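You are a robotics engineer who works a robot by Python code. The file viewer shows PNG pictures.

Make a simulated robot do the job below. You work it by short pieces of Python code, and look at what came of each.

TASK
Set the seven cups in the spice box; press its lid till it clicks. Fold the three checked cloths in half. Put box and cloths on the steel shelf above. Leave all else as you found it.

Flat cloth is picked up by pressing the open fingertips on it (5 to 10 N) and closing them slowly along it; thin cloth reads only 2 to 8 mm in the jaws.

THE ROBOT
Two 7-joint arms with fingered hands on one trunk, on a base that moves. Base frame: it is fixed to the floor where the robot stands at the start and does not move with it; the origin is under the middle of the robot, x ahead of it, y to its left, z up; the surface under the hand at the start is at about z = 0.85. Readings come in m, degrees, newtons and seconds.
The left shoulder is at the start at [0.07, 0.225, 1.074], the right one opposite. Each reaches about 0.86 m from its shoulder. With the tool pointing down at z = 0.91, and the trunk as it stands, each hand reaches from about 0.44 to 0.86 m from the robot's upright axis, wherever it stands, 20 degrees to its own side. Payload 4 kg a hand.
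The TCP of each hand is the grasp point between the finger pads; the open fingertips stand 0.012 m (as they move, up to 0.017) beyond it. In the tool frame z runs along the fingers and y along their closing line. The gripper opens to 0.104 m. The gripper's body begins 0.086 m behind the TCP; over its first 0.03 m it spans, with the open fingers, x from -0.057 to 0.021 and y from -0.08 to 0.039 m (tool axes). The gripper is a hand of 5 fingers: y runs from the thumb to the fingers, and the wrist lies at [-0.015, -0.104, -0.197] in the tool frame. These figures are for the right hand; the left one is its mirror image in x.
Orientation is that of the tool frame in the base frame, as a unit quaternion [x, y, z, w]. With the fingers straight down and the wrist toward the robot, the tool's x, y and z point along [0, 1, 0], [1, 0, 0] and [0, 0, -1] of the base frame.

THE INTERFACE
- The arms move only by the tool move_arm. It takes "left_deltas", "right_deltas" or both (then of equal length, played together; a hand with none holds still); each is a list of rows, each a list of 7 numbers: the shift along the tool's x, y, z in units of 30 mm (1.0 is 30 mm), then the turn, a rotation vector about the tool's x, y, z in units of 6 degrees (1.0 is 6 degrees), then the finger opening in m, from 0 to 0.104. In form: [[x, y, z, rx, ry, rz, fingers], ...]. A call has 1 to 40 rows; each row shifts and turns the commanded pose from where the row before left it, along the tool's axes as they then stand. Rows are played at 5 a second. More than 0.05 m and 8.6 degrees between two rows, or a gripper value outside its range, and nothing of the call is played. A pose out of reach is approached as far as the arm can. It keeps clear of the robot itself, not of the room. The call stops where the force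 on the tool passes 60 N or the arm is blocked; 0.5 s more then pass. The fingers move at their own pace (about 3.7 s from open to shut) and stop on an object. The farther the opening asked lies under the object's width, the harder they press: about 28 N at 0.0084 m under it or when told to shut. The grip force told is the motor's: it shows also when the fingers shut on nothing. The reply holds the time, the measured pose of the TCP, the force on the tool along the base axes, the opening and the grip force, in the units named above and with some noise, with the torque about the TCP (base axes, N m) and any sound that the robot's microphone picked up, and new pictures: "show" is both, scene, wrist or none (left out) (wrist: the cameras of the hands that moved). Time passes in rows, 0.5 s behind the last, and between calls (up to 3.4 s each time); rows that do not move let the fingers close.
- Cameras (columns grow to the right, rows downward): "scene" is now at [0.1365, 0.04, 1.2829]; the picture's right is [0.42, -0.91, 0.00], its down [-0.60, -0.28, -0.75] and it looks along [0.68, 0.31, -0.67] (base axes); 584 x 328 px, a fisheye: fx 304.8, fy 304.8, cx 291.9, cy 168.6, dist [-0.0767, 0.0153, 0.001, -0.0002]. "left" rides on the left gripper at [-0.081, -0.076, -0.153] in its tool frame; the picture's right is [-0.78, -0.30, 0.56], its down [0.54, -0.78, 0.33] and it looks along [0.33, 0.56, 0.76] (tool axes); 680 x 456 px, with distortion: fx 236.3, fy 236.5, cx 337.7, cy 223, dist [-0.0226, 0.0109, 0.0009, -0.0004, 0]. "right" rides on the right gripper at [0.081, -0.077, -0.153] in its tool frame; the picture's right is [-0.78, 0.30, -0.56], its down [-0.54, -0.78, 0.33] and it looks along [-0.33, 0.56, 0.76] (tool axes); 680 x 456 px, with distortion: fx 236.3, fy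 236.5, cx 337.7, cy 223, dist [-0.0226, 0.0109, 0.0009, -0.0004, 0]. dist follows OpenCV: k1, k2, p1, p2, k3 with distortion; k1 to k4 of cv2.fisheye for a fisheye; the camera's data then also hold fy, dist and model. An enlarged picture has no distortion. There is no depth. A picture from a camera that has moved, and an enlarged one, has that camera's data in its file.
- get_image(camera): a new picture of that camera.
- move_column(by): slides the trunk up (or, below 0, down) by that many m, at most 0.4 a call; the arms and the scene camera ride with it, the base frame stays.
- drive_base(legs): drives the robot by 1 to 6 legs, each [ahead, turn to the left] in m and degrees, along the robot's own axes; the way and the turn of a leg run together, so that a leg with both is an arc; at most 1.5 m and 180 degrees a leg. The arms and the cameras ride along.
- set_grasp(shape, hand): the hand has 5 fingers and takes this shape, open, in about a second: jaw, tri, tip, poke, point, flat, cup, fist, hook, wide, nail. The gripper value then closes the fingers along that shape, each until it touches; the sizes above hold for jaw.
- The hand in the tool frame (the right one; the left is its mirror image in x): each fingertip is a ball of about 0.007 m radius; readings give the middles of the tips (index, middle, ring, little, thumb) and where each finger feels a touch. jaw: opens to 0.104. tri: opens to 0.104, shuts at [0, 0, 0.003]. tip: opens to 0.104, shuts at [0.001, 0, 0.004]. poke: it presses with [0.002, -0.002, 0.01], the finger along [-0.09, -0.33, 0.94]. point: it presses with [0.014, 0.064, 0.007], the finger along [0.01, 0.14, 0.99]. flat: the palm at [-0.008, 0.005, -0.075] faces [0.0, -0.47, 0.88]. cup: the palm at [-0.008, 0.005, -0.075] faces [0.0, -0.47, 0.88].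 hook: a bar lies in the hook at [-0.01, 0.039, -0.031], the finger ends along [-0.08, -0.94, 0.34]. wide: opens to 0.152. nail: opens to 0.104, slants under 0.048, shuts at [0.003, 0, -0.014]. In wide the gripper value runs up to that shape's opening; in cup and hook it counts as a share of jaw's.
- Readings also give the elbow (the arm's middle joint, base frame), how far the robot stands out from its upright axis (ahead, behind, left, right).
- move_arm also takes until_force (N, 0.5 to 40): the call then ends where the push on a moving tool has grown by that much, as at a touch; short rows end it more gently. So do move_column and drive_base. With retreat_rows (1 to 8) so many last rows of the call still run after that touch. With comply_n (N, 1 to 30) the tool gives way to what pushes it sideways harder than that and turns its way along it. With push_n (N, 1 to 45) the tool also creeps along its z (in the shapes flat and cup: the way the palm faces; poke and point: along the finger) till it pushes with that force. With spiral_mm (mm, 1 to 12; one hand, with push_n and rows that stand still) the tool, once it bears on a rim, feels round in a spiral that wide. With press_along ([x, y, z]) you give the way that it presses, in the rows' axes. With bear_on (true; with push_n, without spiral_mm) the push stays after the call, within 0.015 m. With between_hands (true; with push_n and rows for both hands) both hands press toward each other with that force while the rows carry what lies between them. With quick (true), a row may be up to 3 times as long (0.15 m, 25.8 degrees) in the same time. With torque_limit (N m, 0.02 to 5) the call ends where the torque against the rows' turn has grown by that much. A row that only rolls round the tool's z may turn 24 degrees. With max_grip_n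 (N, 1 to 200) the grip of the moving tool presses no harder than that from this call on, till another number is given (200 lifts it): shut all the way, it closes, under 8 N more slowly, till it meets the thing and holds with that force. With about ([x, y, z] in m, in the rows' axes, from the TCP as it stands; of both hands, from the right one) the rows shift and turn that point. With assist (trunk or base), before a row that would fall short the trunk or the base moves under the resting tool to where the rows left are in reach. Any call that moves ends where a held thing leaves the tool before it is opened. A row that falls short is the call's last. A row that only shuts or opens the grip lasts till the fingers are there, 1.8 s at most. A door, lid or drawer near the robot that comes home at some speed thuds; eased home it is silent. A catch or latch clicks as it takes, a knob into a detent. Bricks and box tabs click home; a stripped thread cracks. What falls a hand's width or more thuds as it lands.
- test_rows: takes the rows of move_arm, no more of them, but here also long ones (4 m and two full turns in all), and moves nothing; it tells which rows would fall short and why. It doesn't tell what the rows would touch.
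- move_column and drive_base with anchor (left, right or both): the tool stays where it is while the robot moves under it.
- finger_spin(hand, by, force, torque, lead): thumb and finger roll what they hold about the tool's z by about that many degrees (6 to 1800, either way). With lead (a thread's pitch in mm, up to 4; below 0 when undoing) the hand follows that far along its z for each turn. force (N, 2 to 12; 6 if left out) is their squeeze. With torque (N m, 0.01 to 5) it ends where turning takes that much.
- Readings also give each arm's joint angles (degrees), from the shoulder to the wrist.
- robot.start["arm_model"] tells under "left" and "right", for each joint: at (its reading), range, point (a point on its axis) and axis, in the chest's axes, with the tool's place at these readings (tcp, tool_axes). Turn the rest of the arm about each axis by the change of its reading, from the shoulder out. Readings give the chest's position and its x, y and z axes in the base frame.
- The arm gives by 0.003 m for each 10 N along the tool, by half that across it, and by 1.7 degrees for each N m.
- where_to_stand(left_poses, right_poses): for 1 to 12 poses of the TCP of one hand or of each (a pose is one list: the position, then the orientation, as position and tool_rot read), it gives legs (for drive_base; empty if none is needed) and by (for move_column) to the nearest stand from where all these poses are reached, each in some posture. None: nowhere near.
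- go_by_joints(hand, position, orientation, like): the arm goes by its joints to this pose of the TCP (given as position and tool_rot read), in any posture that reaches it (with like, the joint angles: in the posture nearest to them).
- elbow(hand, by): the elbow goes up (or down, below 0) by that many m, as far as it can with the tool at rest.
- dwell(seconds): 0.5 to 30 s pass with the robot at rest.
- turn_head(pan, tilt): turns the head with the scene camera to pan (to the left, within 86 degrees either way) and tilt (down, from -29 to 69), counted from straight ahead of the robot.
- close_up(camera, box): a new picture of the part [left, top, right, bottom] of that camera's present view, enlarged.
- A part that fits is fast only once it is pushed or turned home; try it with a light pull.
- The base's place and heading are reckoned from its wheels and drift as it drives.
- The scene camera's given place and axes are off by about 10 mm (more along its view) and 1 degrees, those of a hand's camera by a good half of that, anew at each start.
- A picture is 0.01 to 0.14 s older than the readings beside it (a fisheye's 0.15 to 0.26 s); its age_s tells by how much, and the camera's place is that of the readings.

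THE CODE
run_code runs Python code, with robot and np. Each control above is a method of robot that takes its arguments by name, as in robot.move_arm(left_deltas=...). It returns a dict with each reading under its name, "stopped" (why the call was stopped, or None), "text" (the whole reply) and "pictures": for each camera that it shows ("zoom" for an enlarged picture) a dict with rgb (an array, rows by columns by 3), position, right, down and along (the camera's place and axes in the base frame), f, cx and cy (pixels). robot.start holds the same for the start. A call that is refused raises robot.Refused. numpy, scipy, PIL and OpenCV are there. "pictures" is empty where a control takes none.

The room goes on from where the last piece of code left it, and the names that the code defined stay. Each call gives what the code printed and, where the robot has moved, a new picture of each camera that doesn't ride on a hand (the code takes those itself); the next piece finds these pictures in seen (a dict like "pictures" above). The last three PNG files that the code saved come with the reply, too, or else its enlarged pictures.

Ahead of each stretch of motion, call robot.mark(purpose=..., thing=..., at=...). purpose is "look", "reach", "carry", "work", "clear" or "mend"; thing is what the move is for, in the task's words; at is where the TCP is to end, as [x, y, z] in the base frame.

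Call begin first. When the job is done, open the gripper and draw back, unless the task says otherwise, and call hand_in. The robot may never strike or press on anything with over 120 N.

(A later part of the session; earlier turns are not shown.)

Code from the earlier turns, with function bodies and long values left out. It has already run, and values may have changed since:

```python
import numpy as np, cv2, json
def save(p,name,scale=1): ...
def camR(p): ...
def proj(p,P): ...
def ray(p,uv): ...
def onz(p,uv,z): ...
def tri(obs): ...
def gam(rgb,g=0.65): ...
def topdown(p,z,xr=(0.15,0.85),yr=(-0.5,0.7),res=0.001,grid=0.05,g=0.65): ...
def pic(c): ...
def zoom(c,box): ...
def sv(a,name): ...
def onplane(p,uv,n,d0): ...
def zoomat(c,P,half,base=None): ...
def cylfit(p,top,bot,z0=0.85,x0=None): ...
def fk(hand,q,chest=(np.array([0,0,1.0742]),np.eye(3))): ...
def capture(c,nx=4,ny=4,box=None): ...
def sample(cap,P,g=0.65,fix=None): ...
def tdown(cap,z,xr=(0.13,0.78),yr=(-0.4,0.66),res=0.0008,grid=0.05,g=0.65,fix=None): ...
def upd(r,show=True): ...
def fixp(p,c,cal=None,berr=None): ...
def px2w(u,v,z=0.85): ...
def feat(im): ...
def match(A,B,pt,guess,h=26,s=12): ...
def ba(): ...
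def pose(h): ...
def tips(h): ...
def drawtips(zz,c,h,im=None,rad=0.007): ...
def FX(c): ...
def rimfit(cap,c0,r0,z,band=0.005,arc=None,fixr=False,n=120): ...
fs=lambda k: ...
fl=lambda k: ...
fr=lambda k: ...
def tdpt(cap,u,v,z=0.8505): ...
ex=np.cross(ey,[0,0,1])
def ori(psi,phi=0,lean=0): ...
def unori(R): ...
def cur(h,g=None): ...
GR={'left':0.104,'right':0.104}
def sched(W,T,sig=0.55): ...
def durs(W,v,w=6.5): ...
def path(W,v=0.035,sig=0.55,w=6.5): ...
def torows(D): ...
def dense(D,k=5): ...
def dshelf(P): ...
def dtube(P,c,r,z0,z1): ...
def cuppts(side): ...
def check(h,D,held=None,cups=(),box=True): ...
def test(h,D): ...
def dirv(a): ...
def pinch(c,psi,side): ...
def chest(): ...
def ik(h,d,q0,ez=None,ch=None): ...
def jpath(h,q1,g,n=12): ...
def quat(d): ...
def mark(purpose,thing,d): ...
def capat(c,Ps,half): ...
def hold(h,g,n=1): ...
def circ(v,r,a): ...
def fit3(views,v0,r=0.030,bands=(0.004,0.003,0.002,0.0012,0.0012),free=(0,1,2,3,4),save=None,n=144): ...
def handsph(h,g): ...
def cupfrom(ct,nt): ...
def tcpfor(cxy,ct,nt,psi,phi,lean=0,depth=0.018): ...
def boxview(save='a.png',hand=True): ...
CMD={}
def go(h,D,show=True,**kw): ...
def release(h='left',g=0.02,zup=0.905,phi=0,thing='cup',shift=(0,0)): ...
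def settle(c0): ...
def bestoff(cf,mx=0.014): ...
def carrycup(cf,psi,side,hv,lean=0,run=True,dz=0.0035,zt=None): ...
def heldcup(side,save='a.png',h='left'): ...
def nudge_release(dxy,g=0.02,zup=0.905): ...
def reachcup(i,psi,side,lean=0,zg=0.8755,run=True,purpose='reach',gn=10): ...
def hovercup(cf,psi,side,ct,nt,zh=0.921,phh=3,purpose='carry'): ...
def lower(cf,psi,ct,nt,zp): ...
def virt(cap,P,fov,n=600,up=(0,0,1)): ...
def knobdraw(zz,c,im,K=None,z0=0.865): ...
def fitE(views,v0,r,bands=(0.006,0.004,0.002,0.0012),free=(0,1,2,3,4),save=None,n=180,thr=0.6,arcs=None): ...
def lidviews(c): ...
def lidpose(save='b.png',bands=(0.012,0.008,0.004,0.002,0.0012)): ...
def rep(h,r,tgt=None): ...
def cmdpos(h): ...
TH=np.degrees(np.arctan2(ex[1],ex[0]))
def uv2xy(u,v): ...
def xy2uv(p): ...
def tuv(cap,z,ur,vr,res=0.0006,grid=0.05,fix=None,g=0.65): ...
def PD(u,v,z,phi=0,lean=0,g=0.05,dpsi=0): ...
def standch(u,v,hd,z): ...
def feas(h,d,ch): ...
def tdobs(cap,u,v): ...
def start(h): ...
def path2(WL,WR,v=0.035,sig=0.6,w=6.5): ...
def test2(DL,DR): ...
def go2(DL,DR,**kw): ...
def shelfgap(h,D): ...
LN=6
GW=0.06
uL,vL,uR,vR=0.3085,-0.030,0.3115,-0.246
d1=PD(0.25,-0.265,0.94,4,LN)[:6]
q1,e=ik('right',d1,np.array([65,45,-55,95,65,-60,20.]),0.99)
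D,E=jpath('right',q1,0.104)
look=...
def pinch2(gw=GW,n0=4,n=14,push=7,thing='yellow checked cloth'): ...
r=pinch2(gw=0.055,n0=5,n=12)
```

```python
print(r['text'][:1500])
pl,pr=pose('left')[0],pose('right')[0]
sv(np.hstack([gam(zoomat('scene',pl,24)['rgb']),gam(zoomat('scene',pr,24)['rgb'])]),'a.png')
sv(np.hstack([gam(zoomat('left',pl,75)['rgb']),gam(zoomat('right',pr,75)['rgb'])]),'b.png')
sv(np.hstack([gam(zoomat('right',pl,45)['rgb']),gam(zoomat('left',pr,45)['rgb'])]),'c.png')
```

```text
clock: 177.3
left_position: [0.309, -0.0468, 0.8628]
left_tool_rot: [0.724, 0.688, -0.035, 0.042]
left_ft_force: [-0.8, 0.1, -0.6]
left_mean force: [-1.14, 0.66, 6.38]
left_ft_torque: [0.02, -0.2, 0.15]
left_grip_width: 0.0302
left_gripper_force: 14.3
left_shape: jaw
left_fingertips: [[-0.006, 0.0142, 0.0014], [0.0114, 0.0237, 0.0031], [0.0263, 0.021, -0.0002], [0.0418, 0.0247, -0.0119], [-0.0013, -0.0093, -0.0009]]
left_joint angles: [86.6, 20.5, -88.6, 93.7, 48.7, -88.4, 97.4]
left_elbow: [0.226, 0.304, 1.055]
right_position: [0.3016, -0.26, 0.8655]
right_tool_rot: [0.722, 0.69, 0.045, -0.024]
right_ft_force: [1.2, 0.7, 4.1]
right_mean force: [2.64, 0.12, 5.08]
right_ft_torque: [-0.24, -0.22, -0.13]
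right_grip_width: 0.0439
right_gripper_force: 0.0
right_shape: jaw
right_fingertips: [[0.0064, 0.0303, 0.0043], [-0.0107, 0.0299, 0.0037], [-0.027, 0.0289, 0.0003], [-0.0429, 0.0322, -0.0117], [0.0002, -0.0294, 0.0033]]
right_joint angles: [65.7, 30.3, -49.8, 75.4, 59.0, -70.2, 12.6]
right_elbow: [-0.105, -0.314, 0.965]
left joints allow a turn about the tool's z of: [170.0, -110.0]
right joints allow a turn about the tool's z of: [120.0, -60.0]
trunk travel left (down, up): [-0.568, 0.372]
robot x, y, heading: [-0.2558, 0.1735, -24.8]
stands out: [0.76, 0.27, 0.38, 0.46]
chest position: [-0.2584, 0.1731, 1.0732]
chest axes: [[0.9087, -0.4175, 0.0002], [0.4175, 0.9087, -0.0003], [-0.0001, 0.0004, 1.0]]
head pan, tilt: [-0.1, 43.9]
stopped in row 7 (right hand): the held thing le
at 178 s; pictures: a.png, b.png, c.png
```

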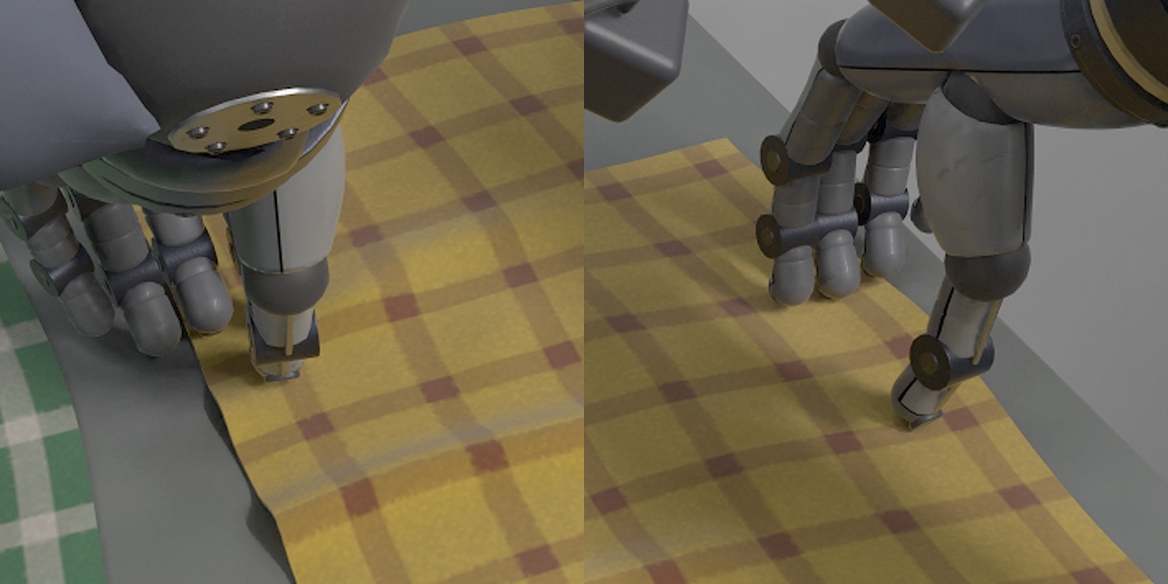

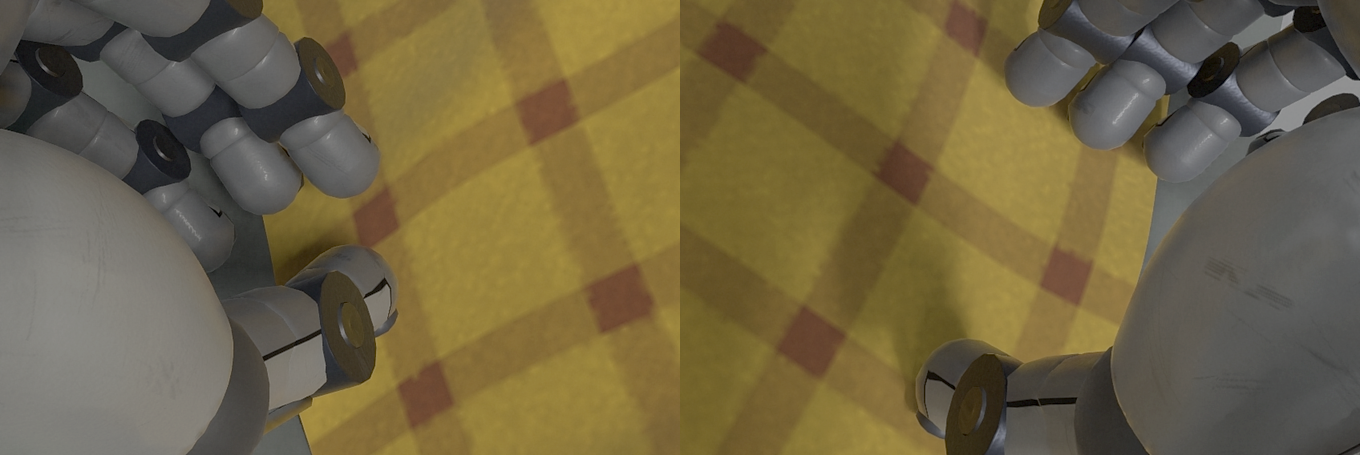

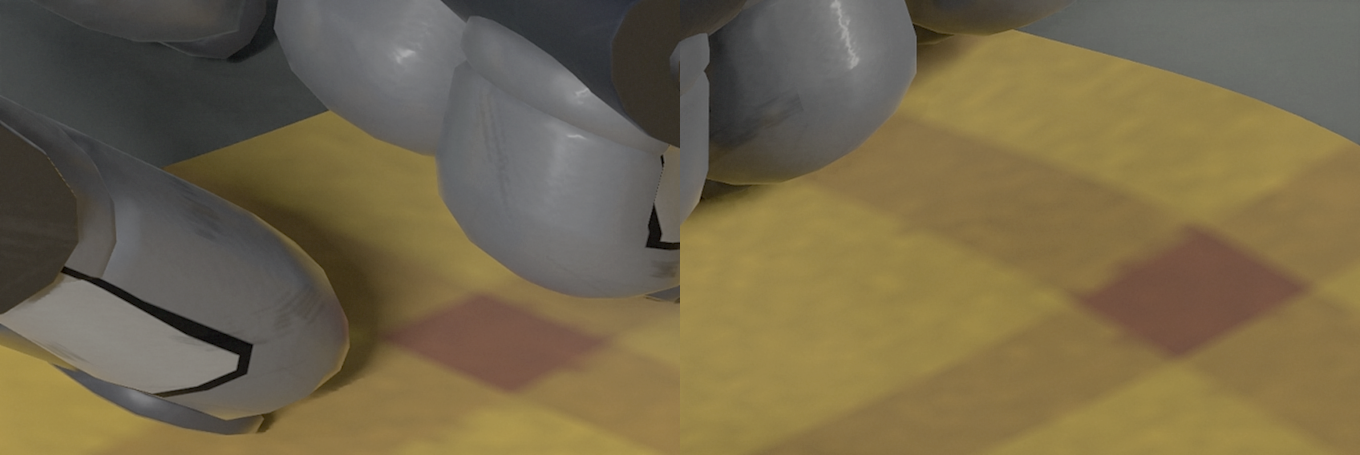

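```python
HW=0.101;LN=5;PH=-2.5
GR['left']=GR['right']=0.044
vL,vR=-0.138+HW,-0.138-HW
aL,aR=start('left'),start('right');bL,bR=aL.copy(),aR.copy();bL[2]=bR[2]=0.872
WL=[aL,bL,PD(uL,vL,0.872,PH,-LN,GW),PD(uL,vL,0.868,PH,-LN,GW)]
WR=[aR,bR,PD(uR,vR,0.872,PH,LN,GW),PD(uR,vR,0.868,PH,LN,GW)]
DL,DR=sched(WL,[1.2,3,1],0.4),sched(WR,[1.2,3,1],0.4)
if test2(DL,DR):
    mark('mend','yellow checked cloth',DL[-1]);r=go2(DL,DR);look()
    cl=capture('left',2,2,(230,0,680,456));cr=capture('right',2,2,(0,0,450,456))
    sv(np.hstack([tuv(c,0.852,(0.15,0.48),(-0.30,0.03),0.0005) for c in(cl,cr)]),'c.png')
```

```text
test: every row is in reach
left uvz [ 0.3151 -0.0376  0.8693] [-2.9 -2.2 -5. ] err [ 6.5 -1.   1.3] w 0.0593 g 0.1 F [-1.3, 1.6, -0.5] el [0.21 0.31 1.06] q [ 87.  19. -87.  89.  52. -89.  94.]
right uvz [ 0.312  -0.2392  0.8679] [-2.6 -2.6  5.3] err [ 0.5 -0.2 -0.1] w 0.0595 g 0.0 F [-0.3, 1.2, 0.4] el [-0.08 -0.31  0.97] q [ 68.  28. -51.  73.  60. -75.  13.]
t 179.7 stop: None []
at 180 s; pictures: scene, a.png, b.png, c.png
```

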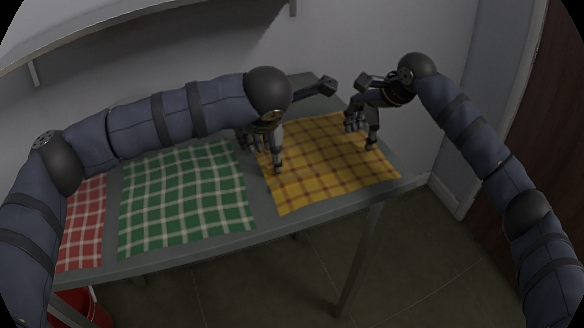

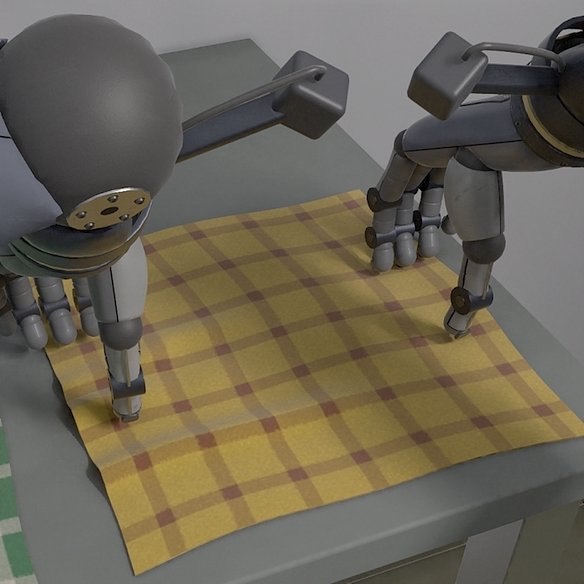

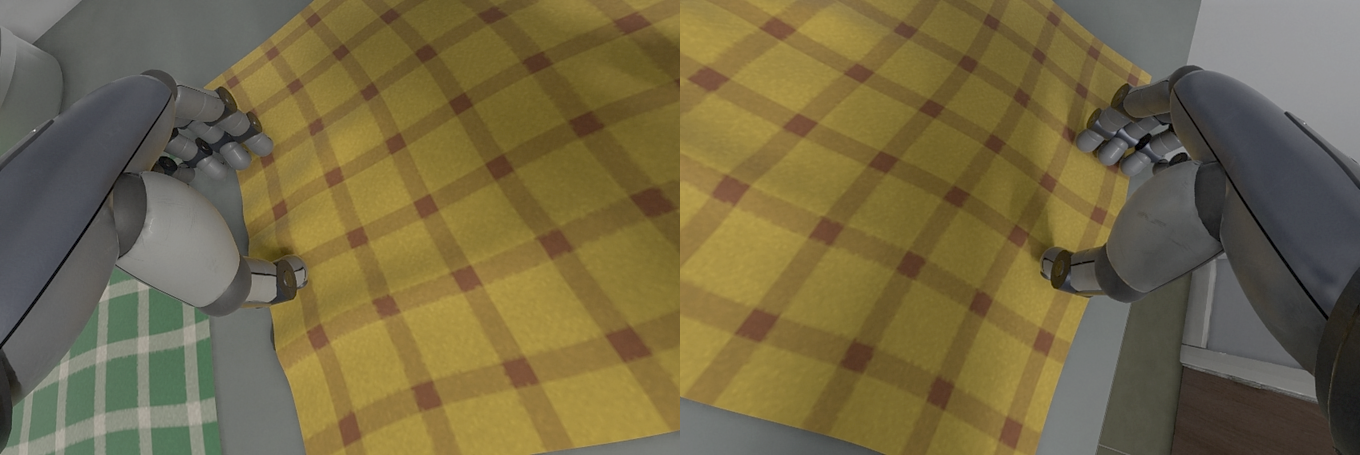

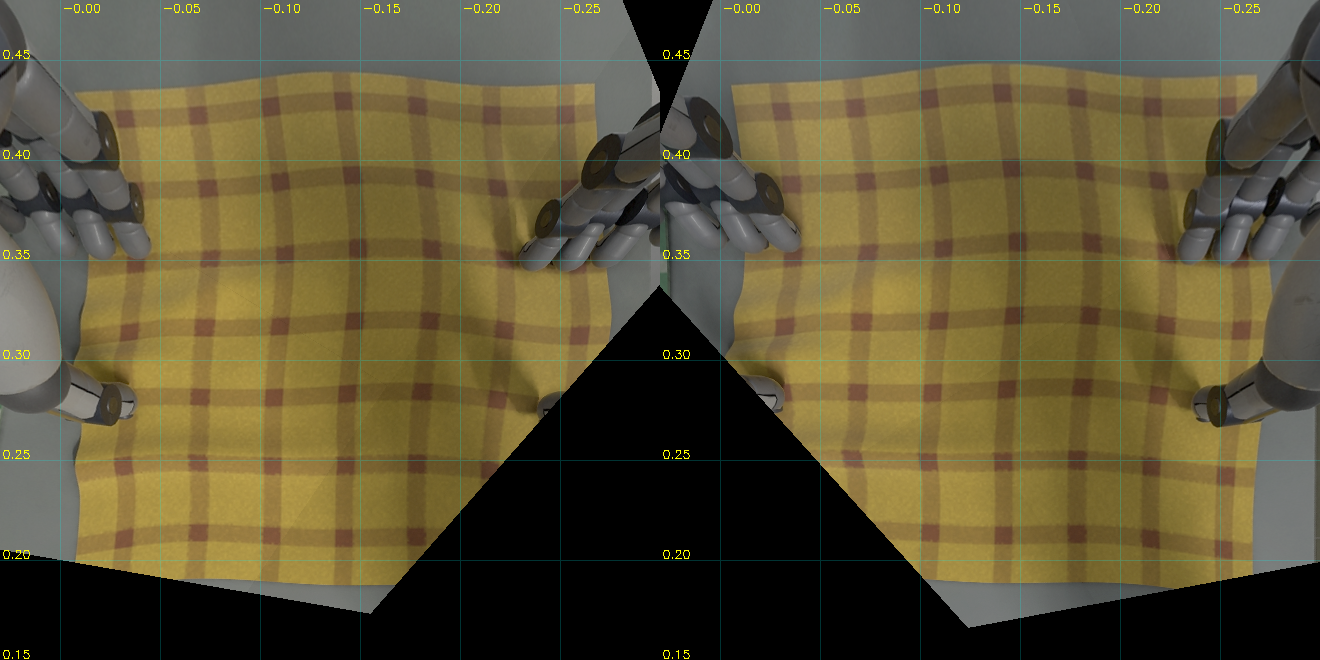

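```python
CMD['left']=cur('left');CMD['left'][3:6]=[TH,PH,-LN]
uL=0.310
aL,aR=start('left'),start('right')
DL=np.array([aL,PD(uL,vL,0.867,PH,-LN,GW),PD(uL,vL,0.862,PH,-LN,GW),PD(uL,vL,0.858,PH,-LN,GW),PD(uL,vL,0.8555,PH,-LN,GW)])
DR=np.array([aR,PD(uR,vR,0.867,PH,LN,GW),PD(uR,vR,0.863,PH,LN,GW),PD(uR,vR,0.860,PH,LN,GW),PD(uR,vR,0.8575,PH,LN,GW)])
mark('work','yellow checked cloth',PD(uL,vL,0.863));r=go2(DL,DR);print(tips('left').round(4)[:,2],tips('right').round(4)[:,2])
```

```text
left uvz [ 0.3101 -0.0363  0.8629] [-2.9 -1.2 -5.2] err [0.1 0.7 7.4] w 0.0595 g 0.0 F [0.3, 0.8, 11.8] el [0.21 0.31 1.05] q [ 86.  19. -88.  90.  50. -89.  95.]
right uvz [ 0.3122 -0.2385  0.8656] [-3.2 -1.5  4.7] err [0.7 0.4 8.1] w 0.0598 g 0.0 F [1.6, 0.7, 10.6] el [-0.08 -0.31  0.97] q [ 67.  28. -51.  74.  58. -73.  13.]
t 180.9 stop: None []
[0.8593 0.8583 0.8592 0.8701 0.8608] [0.8614 0.8612 0.8626 0.873  0.8635]
at 181 s; pictures: scene
```

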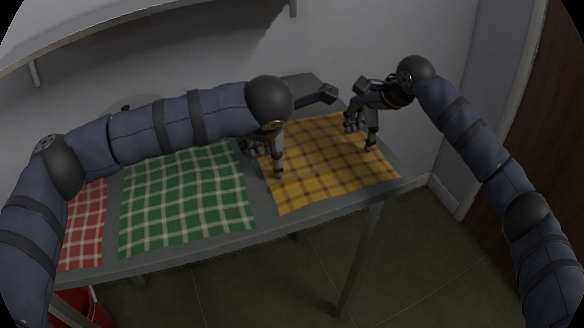

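```python
def close2(n=11):
    aL,aR=start('left'),start('right');gs=list(np.linspace(GR['left'],0,n+1))+[0,0]
    DL=np.array([np.r_[aL[:6],g] for g in gs]);DR=np.array([np.r_[aR[:6],g] for g in gs])
    r=go2(DL,DR,max_grip_n=200);print(r['left_fingertips'],r['right_fingertips']);return r
def look2():
    pl,pr=pose('left')[0],pose('right')[0]
    sv(gam(zoomat('scene',(pl+pr)/2,75)['rgb']),'a.png')
    sv(np.hstack([gam(zoomat('left',pl,130)['rgb']),gam(zoomat('right',pr,130)['rgb'])]),'b.png')
r=close2();look2()
```

```text
left uvz [ 0.3151 -0.0369  0.8638] [-2.8 -0.4 -5.2] err [ 5.1 -0.2  8.3] w 0.0348 g 0.1 F [1.0, 0.1, 1.2] el [0.21 0.31 1.05] q [ 86.  19. -88.  90.  50. -89.  95.]
right uvz [ 0.3149 -0.2402  0.8656] [-3.2 -1.   4.6] err [ 3.3 -1.4  8.1] w 0.0346 g 0.0 F [0.8, -0.1, 2.9] el [-0.08 -0.31  0.97] q [ 67.  29. -51.  74.  58. -73.  13.]
t 182.8 stop: stopped in row 4 (left hand): the held thing left the tool; the commanded pose is now the measured one ['stopped in row 4 (left hand): the held thing left the tool; the commanded pose is now the measured one']
[[-0.006, 0.0263, 0.0041], [0.0115, 0.0214, 0.0041], [0.0278, 0.0275, 0.0001], [0.0427, 0.0293, -0.0128], [0.0, -0.0269, 0.0034]] [[0.0061, 0.0263, 0.0045], [-0.0108, 0.0204, 0.0036], [-0.0275, 0.0269, 0.0002], [-0.0432, 0.0282, -0.0111], [-0.0001, -0.026, 0.0034]]
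at 183 s; pictures: scene, a.png, b.png
```

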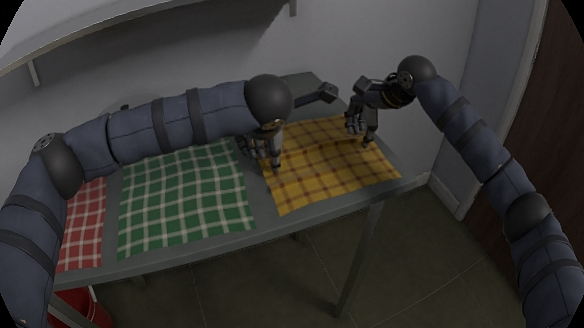

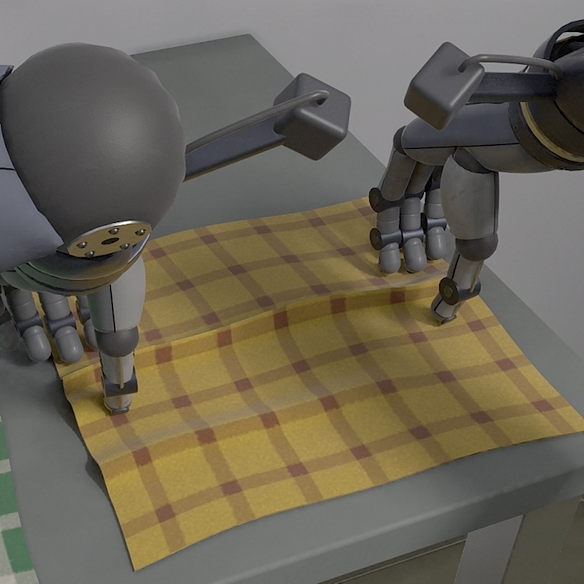

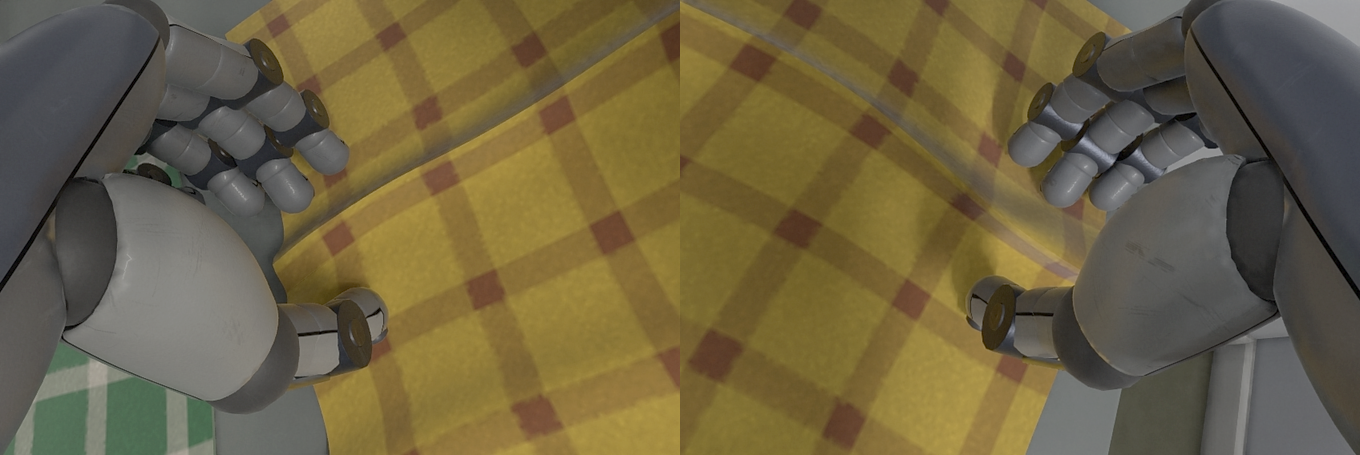

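```python
def setcmd():
    for h in('left','right'): CMD[h]=cur(h)
def pressclose(dz=0.008,ph=PH,nclose=3):
    D=[]
    for h in('left','right'):
        a=start(h);b=a.copy();b[2]-=dz;b[4]=ph if ph is not None else b[4];c=b.copy();c[6]=0
        D.append(np.vstack([np.linspace(a,b,4),b]+[c]*nclose))
    r=go2(*D,max_grip_n=200);print(r['left_fingertips'],r['right_fingertips']);return r
GR['left']=GR['right']=0.037;setcmd()
r=pressclose(0.007,-2.0);look2()
```

```text
left uvz [ 0.3133 -0.0365  0.8626] [-2.7 -1.9 -5.3] err [-1.8  0.5  5.8] w 0.0026 g 27.9 F [-0.6, 1.3, 9.6] el [0.21 0.31 1.05] q [ 86.  19. -87.  89.  51. -89.  94.]
right uvz [ 0.3143 -0.2389  0.8646] [-3.2 -1.8  4.9] err [-0.5  1.3  6. ] w 0.0067 g 27.6 F [-0.7, -1.1, 11.3] el [-0.08 -0.31  0.97] q [ 68.  28. -51.  72.  59. -74.  13.]
t 186.7 stop: None []
[[-0.0059, 0.0178, 0.0044], [0.0117, 0.0163, 0.0024], [0.0267, 0.0125, 0.0013], [0.0418, 0.0139, -0.0121], [-0.0008, 0.006, 0.0013]] [[0.005, 0.018, 0.0041], [-0.0112, 0.0156, 0.0033], [-0.0287, 0.0117, 0.0006], [-0.0413, 0.0143, -0.0117], [0.0005, 0.0041, 0.0008]]
at 187 s; pictures: scene, a.png, b.png
```

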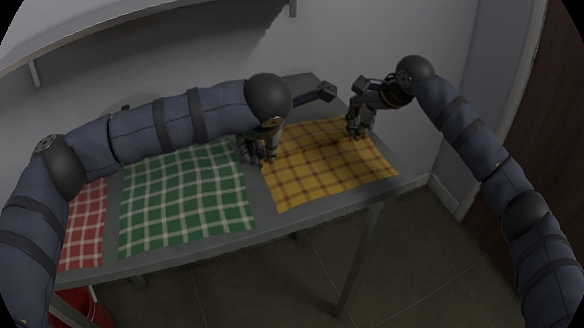

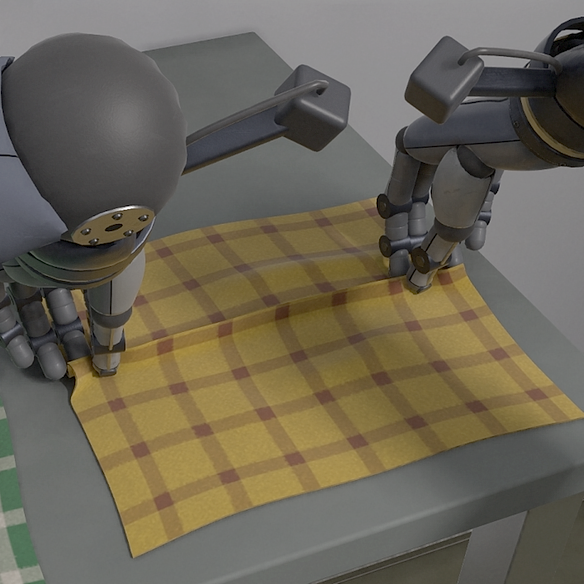

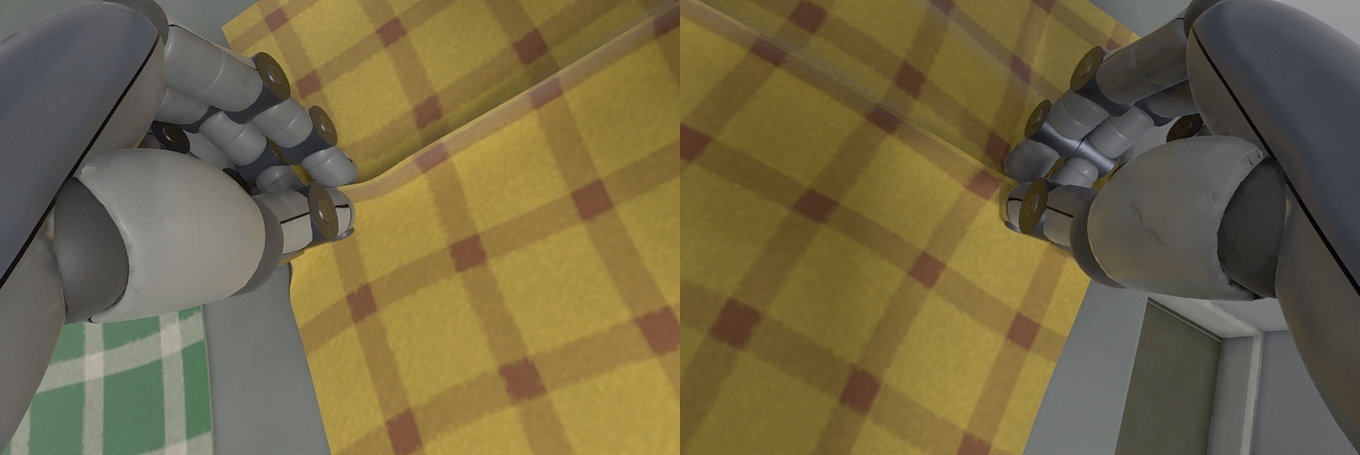

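```python
cl=capture('left',2,2,(230,0,680,456));cr=capture('right',2,2,(0,0,450,456));cs=capat('scene',[PD(0.31,-0.07,0.85)[:3],PD(0.31,-0.2,0.85)[:3]],55)
sv(np.hstack([tuv(c,0.852,(0.15,0.48),(-0.30,0.03),0.0007) for c in(cl,cr,cs)]),'c.png')
aL,aR=start('left'),start('right');bL,bR=aL.copy(),aR.copy();bL[2]=bR[2]=0.905
mark('work','yellow checked cloth',PD(0.39,vL,0.99))
DL,DR=path2([aL,bL],[aR,bR],0.008);r=go2(DL,DR);look2()
```

```text
left uvz [ 0.3146 -0.0375  0.9046] [-2.8 -2.6 -4.9] err [-0.5 -0.5 -0.4] w 0.0024 g 28.2 F [-1.2, 0.2, -0.7] el [0.21 0.3  1.07] q [ 89.  18. -84.  89.  55. -92.  91.]
right uvz [ 0.3149 -0.2392  0.9036] [-3.1 -2.6  4.9] err [ 0.1  1.  -1.4] w 0.006 g 28.1 F [0.7, 0.3, 0.8] el [-0.07 -0.31  0.99] q [ 72.  27. -50.  72.  60. -78.  13.]
t 188.7 stop: None []
at 189 s; pictures: scene, c.png, a.png, b.png
```

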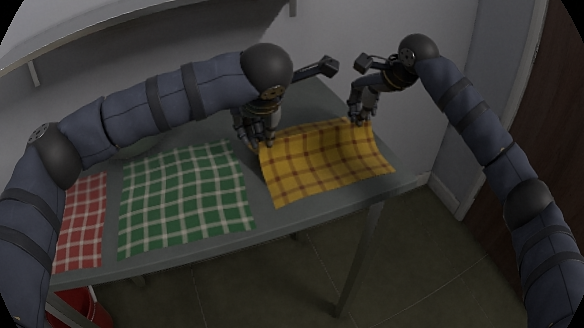

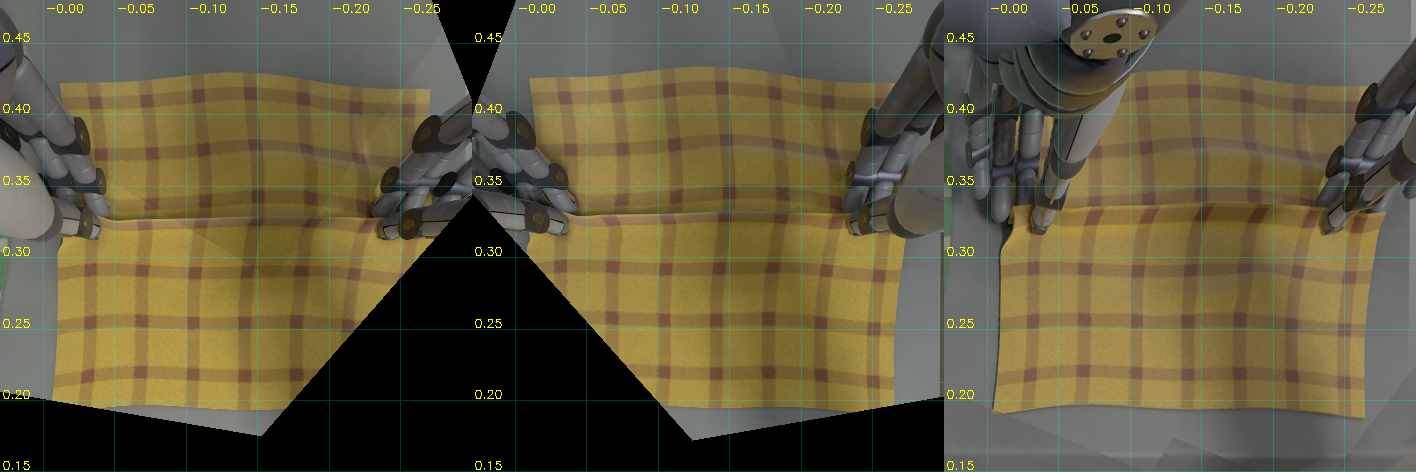

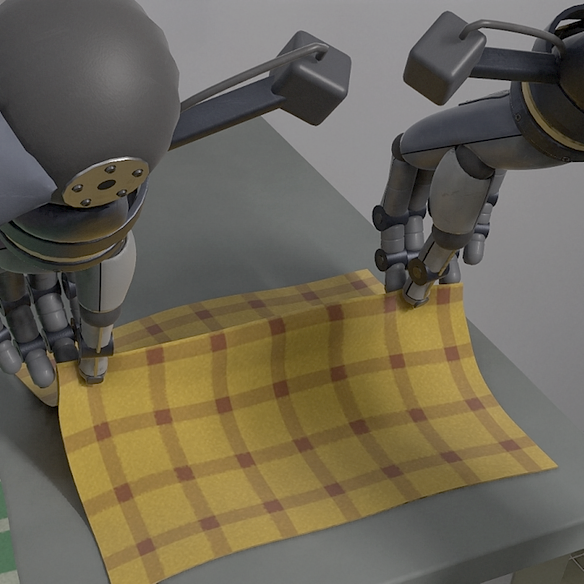

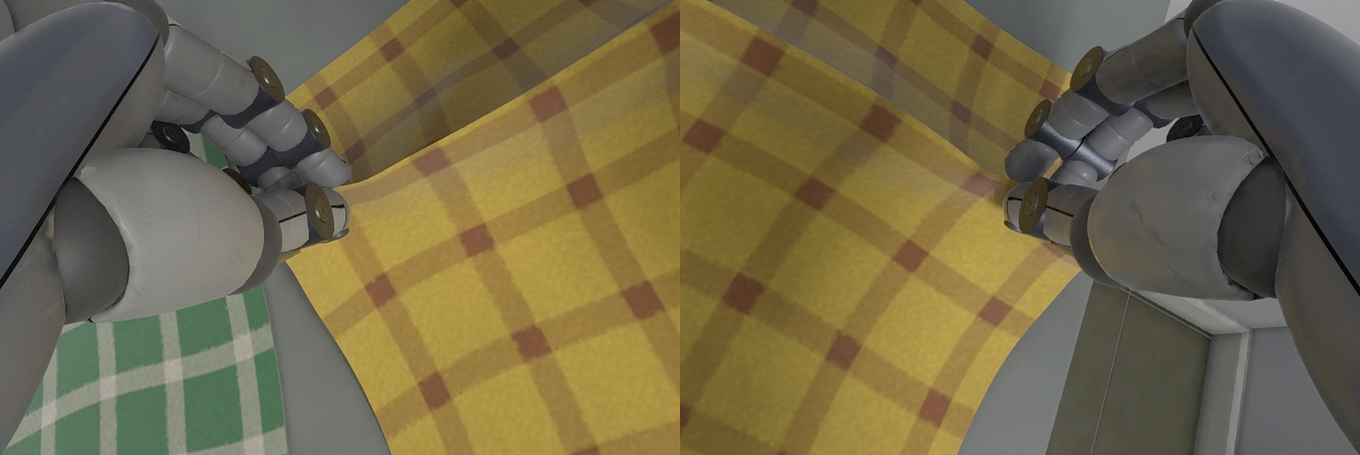

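```python
aL,aR=start('left'),start('right');vL,vR=xy2uv(aL)[1],xy2uv(aR)[1]
WL=[aL,PD(0.335,vL,0.96,3,-LN,0),PD(0.405,vL,1.005,12,-LN,0)];WR=[aR,PD(0.335,vR,0.96,3,LN,0),PD(0.405,vR,1.005,12,LN,0)]
DL,DR=path2(WL,WR,0.016,sig=0.9);print(len(DL),shelfgap('left',DL),shelfgap('right',DR))
if test2(DL,DR):
    r=go2(DL,DR);look2();sv(gam(zoomat('scene',PD(0.42,-0.138,0.92)[:3],65)['rgb']),'a.png')
    sv(np.hstack([gam(pic('left')['rgb']),gam(pic('right')['rgb'])]),'b.png')
```

```text
14 0.0485 0.0485
test: every row is in reach
left uvz [ 0.4056 -0.0379  1.0037] [-3.2 11.5 -4.9] err [ 0.5 -1.  -1.3] w 0.0024 g 28.2 F [-2.3, 0.6, -0.7] el [0.21 0.29 1.12] q [ 98.  17. -84.  77.  48. -87.  80.]
right uvz [ 0.4062 -0.2398  1.0034] [-3.2 11.4  5.4] err [ 1.2  0.3 -1.6] w 0.006 g 27.6 F [-0.5, 2.1, 0.2] el [-0.02 -0.27  1.05] q [ 83.  17. -47.  52.  58. -68.   4.]
t 191.6 stop: None []
at 192 s; pictures: scene, a.png, b.png
```

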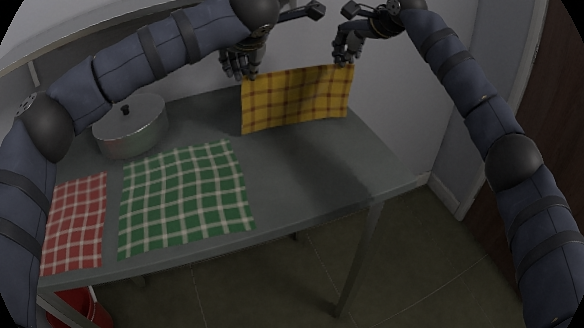

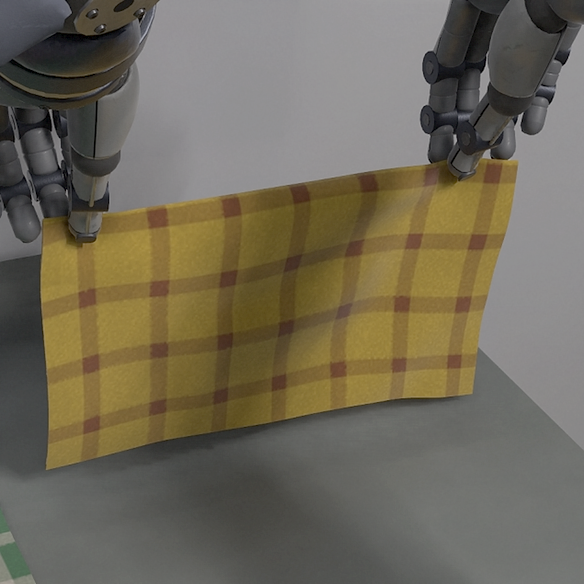

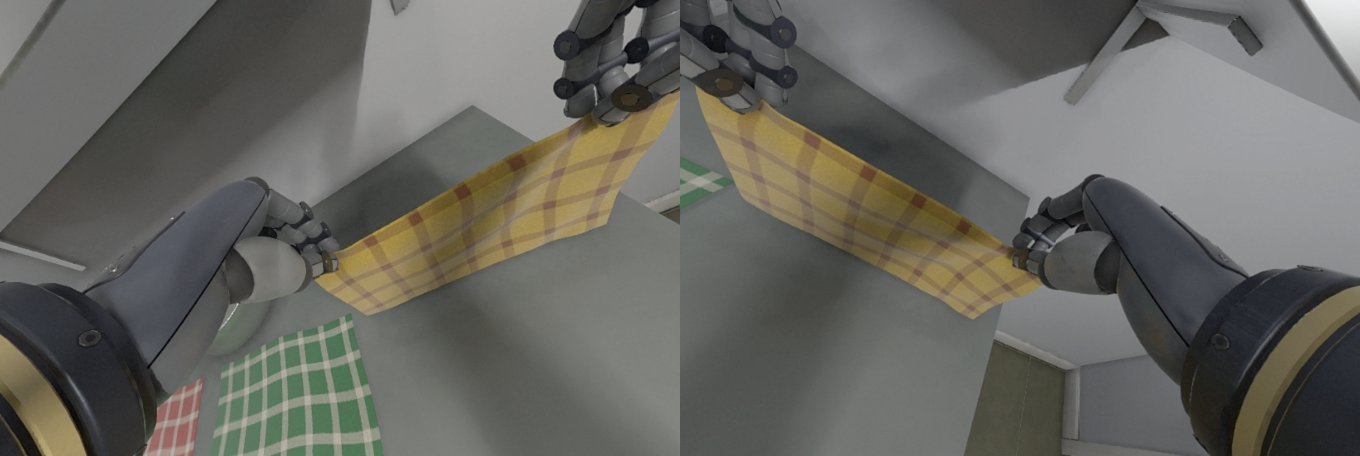

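```python
pl_,pr_=fixp(pic('left'),'left'),fixp(pic('right'),'right');zs=fixp(zoomat('scene',PD(0.42,-0.138,0.92)[:3],65),'scene')
def uvz(X): return np.r_[xy2uv(X),X[2]].round(4)
for nm,o in(('bottom L',[(pl_,(367,316)),(pr_,(63,202)),(zs,(47,470))]),('bottom R',[(pl_,(604,225)),(pr_,(295,320)),(zs,(472,394))])):
    X,e=tri(o);print(nm,uvz(X),np.round(e,4))
print('top',uvz(onplane(zs,[(43,218)],ex,0.413)[0]),uvz(onplane(zs,[(518,160)],ex,0.413)[0]));print([uvz(t) for t in tips('left')[[0,4]]])
```

```text
bottom L [ 0.4165 -0.0022  0.866 ] [0.0001 0.0001 0.0001]
bottom R [ 0.4074 -0.2635  0.855 ] [0.0026 0.0027 0.0012]
top [ 0.413  -0.0162  1.0095] [ 0.413  -0.2733  0.9958]
[array([ 0.4248, -0.0421,  1.0026]), array([ 0.4111, -0.0381,  1.0036])]
at 192 s; pictures: 585_zoom.png
```

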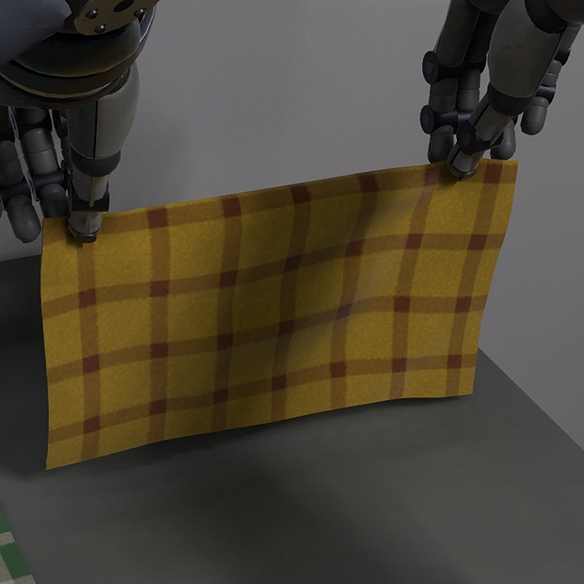

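```python
def PP(u,v,z,phi,lean,g=0,off=(0,0.011,0.003),dpsi=0):
    d=PD(u,v,z,phi,lean,g,dpsi);o=ori(*d[3:6])@np.array(off);d[:3]-=o;return d
def pinchpt(h):
    t=tips(h);return (t[4]+(t[0]+t[1])/2)/2
aL,aR=start('left'),start('right')
vpl,vpr=[xy2uv(a[:3]+ori(*a[3:6])@np.array([0,0.011,0.003]))[1] for a in(aL,aR)]
seq=[(0.409,0.984,12),(0.407,0.965,14),(0.355,0.912,24),(0.305,0.872,32),(0.298,0.869,32)]
WL=[aL]+[PP(u,vpl,z,f,-LN) for u,z,f in seq];WR=[aR]+[PP(u,vpr,z+0.002,f,LN) for u,z,f in seq]
DL,DR=path2(WL,WR,[0.008,0.008,0.014,0.014,0.005],sig=0.6);print(len(DL),shelfgap('left',DL),shelfgap('right',DR))
if test2(DL,DR):
    mark('work','yellow checked cloth',DL[-1]);r=go2(DL,DR);look2()
    sv(np.hstack([gam(pic('left')['rgb']),gam(pic('right')['rgb'])]),'b.png')
```

```text
21 0.0485 0.0485
test: every row is in reach
left uvz [ 0.2864 -0.0375  0.8654] [-3.2 31.4 -5. ] err [-0.7 -0.5 -0.3] w 0.0024 g 28.2 F [-0.5, -0.5, -0.1] el [0.2  0.28 1.04] q [  86.   14. -103.  106.   18. -104.  114.]
right uvz [ 0.2868 -0.2399  0.8671] [-3.4 31.3  5.4] err [-0.2  0.4 -0.6] w 0.006 g 28.1 F [0.9, 1.0, 1.8] el [-0.2  -0.34  0.9 ] q [ 43.  43. -40. 101.  41. -40.  24.]
t 196.5 stop: None []
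at 197 s; pictures: scene, a.png, b.png
```

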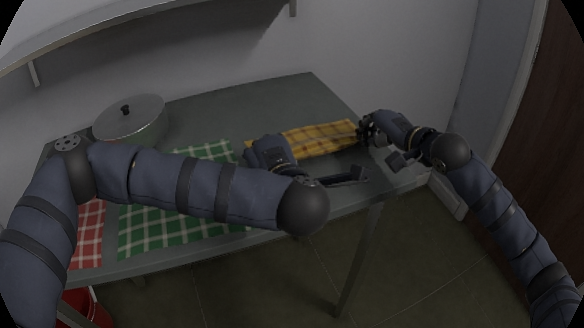

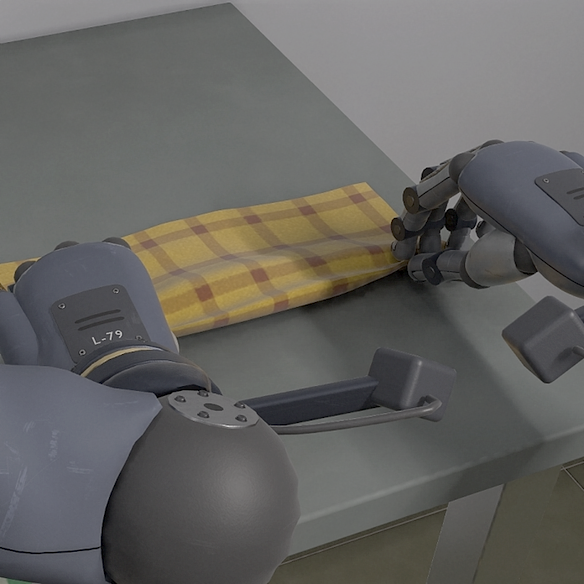

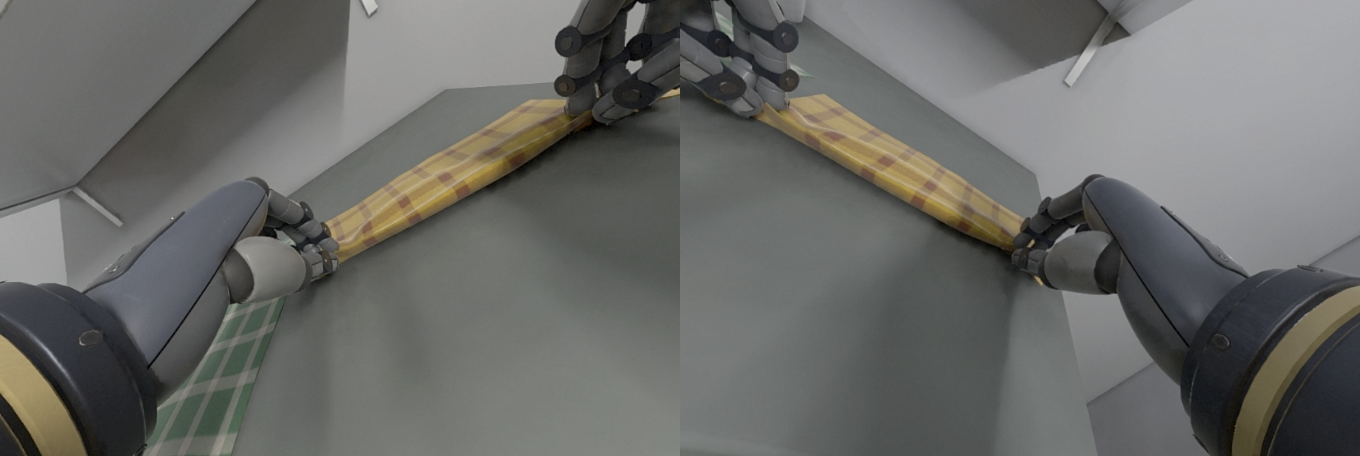

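```python
def clothview(vc,z=0.855,u0=0.33,save='a.png',hands=False):
    cs=capat('scene',[PD(u0,vc+dv,z)[:3] for dv in(-0.1,0,0.1)],30)
    im=tuv(cs,z,(u0-0.15,u0+0.17),(vc-0.2,vc+0.2),0.0005)
    sv(np.hstack([im,cv2.resize(gam(zoomat('scene',PD(u0,vc,z)[:3],66)['rgb']),(im.shape[0],)*2)]),save);return cs
cs=clothview(-0.138)
sv(np.hstack([gam(zoomat('left',PD(0.33,-0.14,0.86)[:3],150)['rgb']),gam(zoomat('right',PD(0.33,-0.14,0.86)[:3],150)['rgb'])]),'b.png')
```

```text
at 197 s; pictures: a.png, b.png
```

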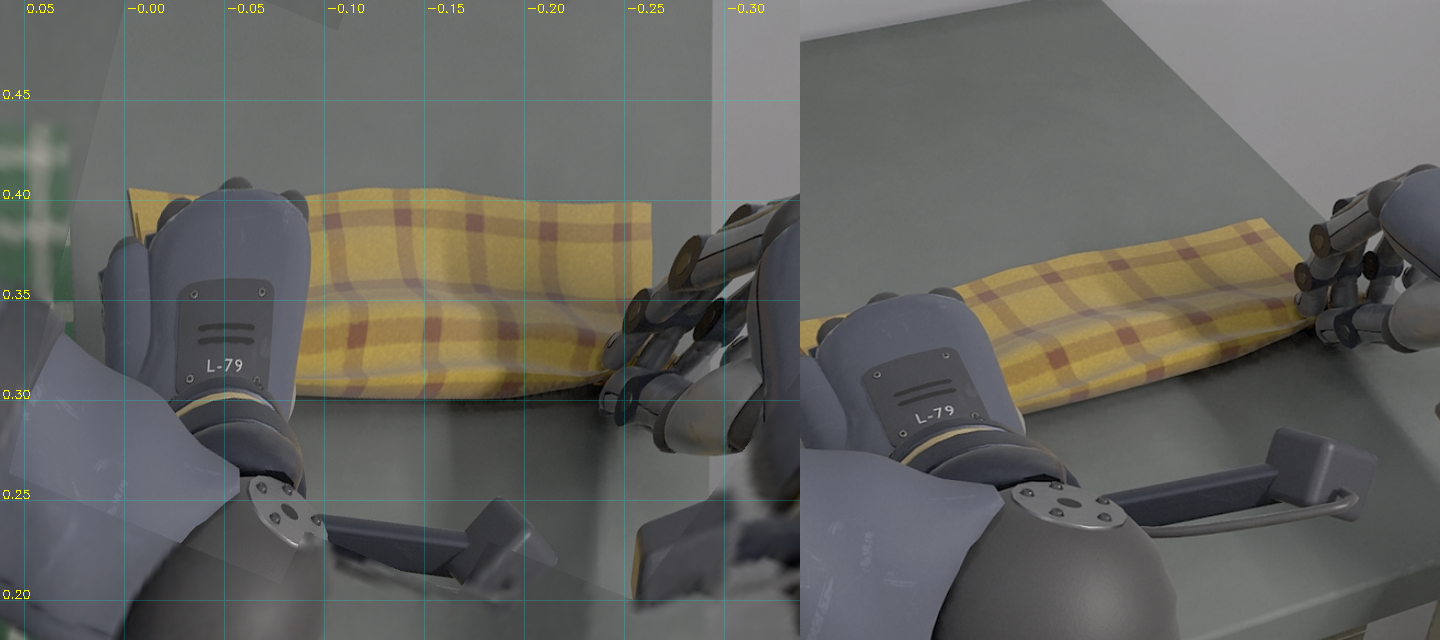

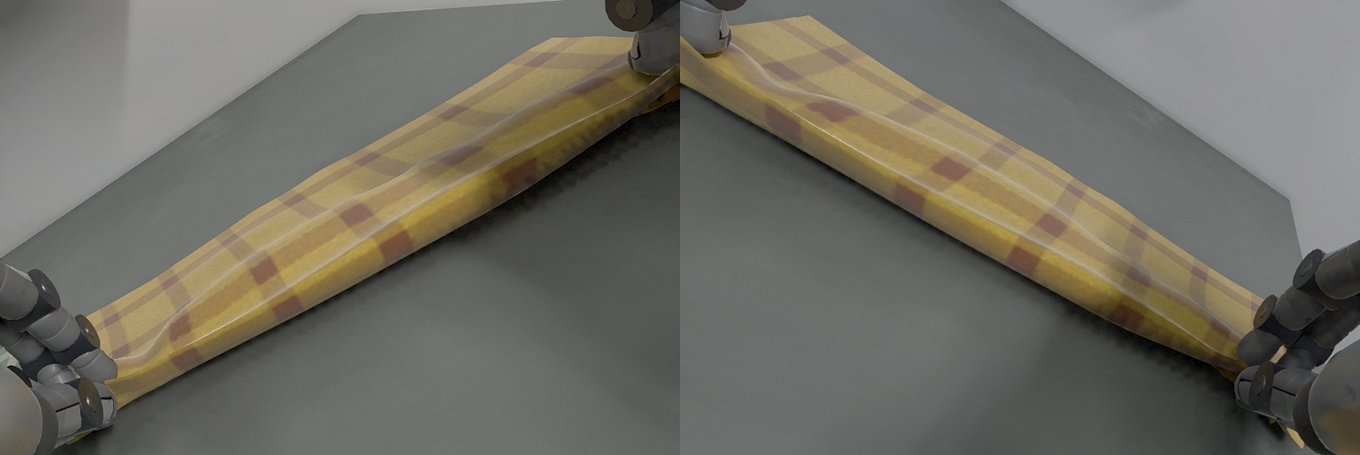

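```python
aL,aR=start('left'),start('right');bL,bR=aL.copy(),aR.copy();bL[:2]-=ex[:2]*0.02;bR[:2]-=ex[:2]*0.02
DL,DR=path2([aL,bL],[aR,bR],0.006)
if test2(DL,DR): r=go2(DL,DR)
cs=clothview(-0.138)
sv(np.hstack([gam(zoomat('left',PD(0.31,-0.14,0.86)[:3],150)['rgb']),gam(zoomat('right',PD(0.31,-0.14,0.86)[:3],150)['rgb'])]),'b.png')
```

```text
test: every row is in reach
left uvz [ 0.2667 -0.0369  0.8657] [-3.2 31.4 -5. ] err [-0.4  0.  -0. ] w 0.0024 g 28.4 F [0.1, 0.8, 0.5] el [0.2  0.27 1.04] q [  85.   13. -102.  108.   18. -107.  114.]
right uvz [ 0.2665 -0.2388  0.8675] [-3.4 31.3  5.4] err [-0.5  1.4 -0.2] w 0.006 g 28.6 F [2.4, 1.1, 0.4] el [-0.21 -0.35  0.9 ] q [ 40.  45. -39. 105.  40. -41.  25.]
t 198.2 stop: None []
at 198 s; pictures: scene, a.png, b.png
```

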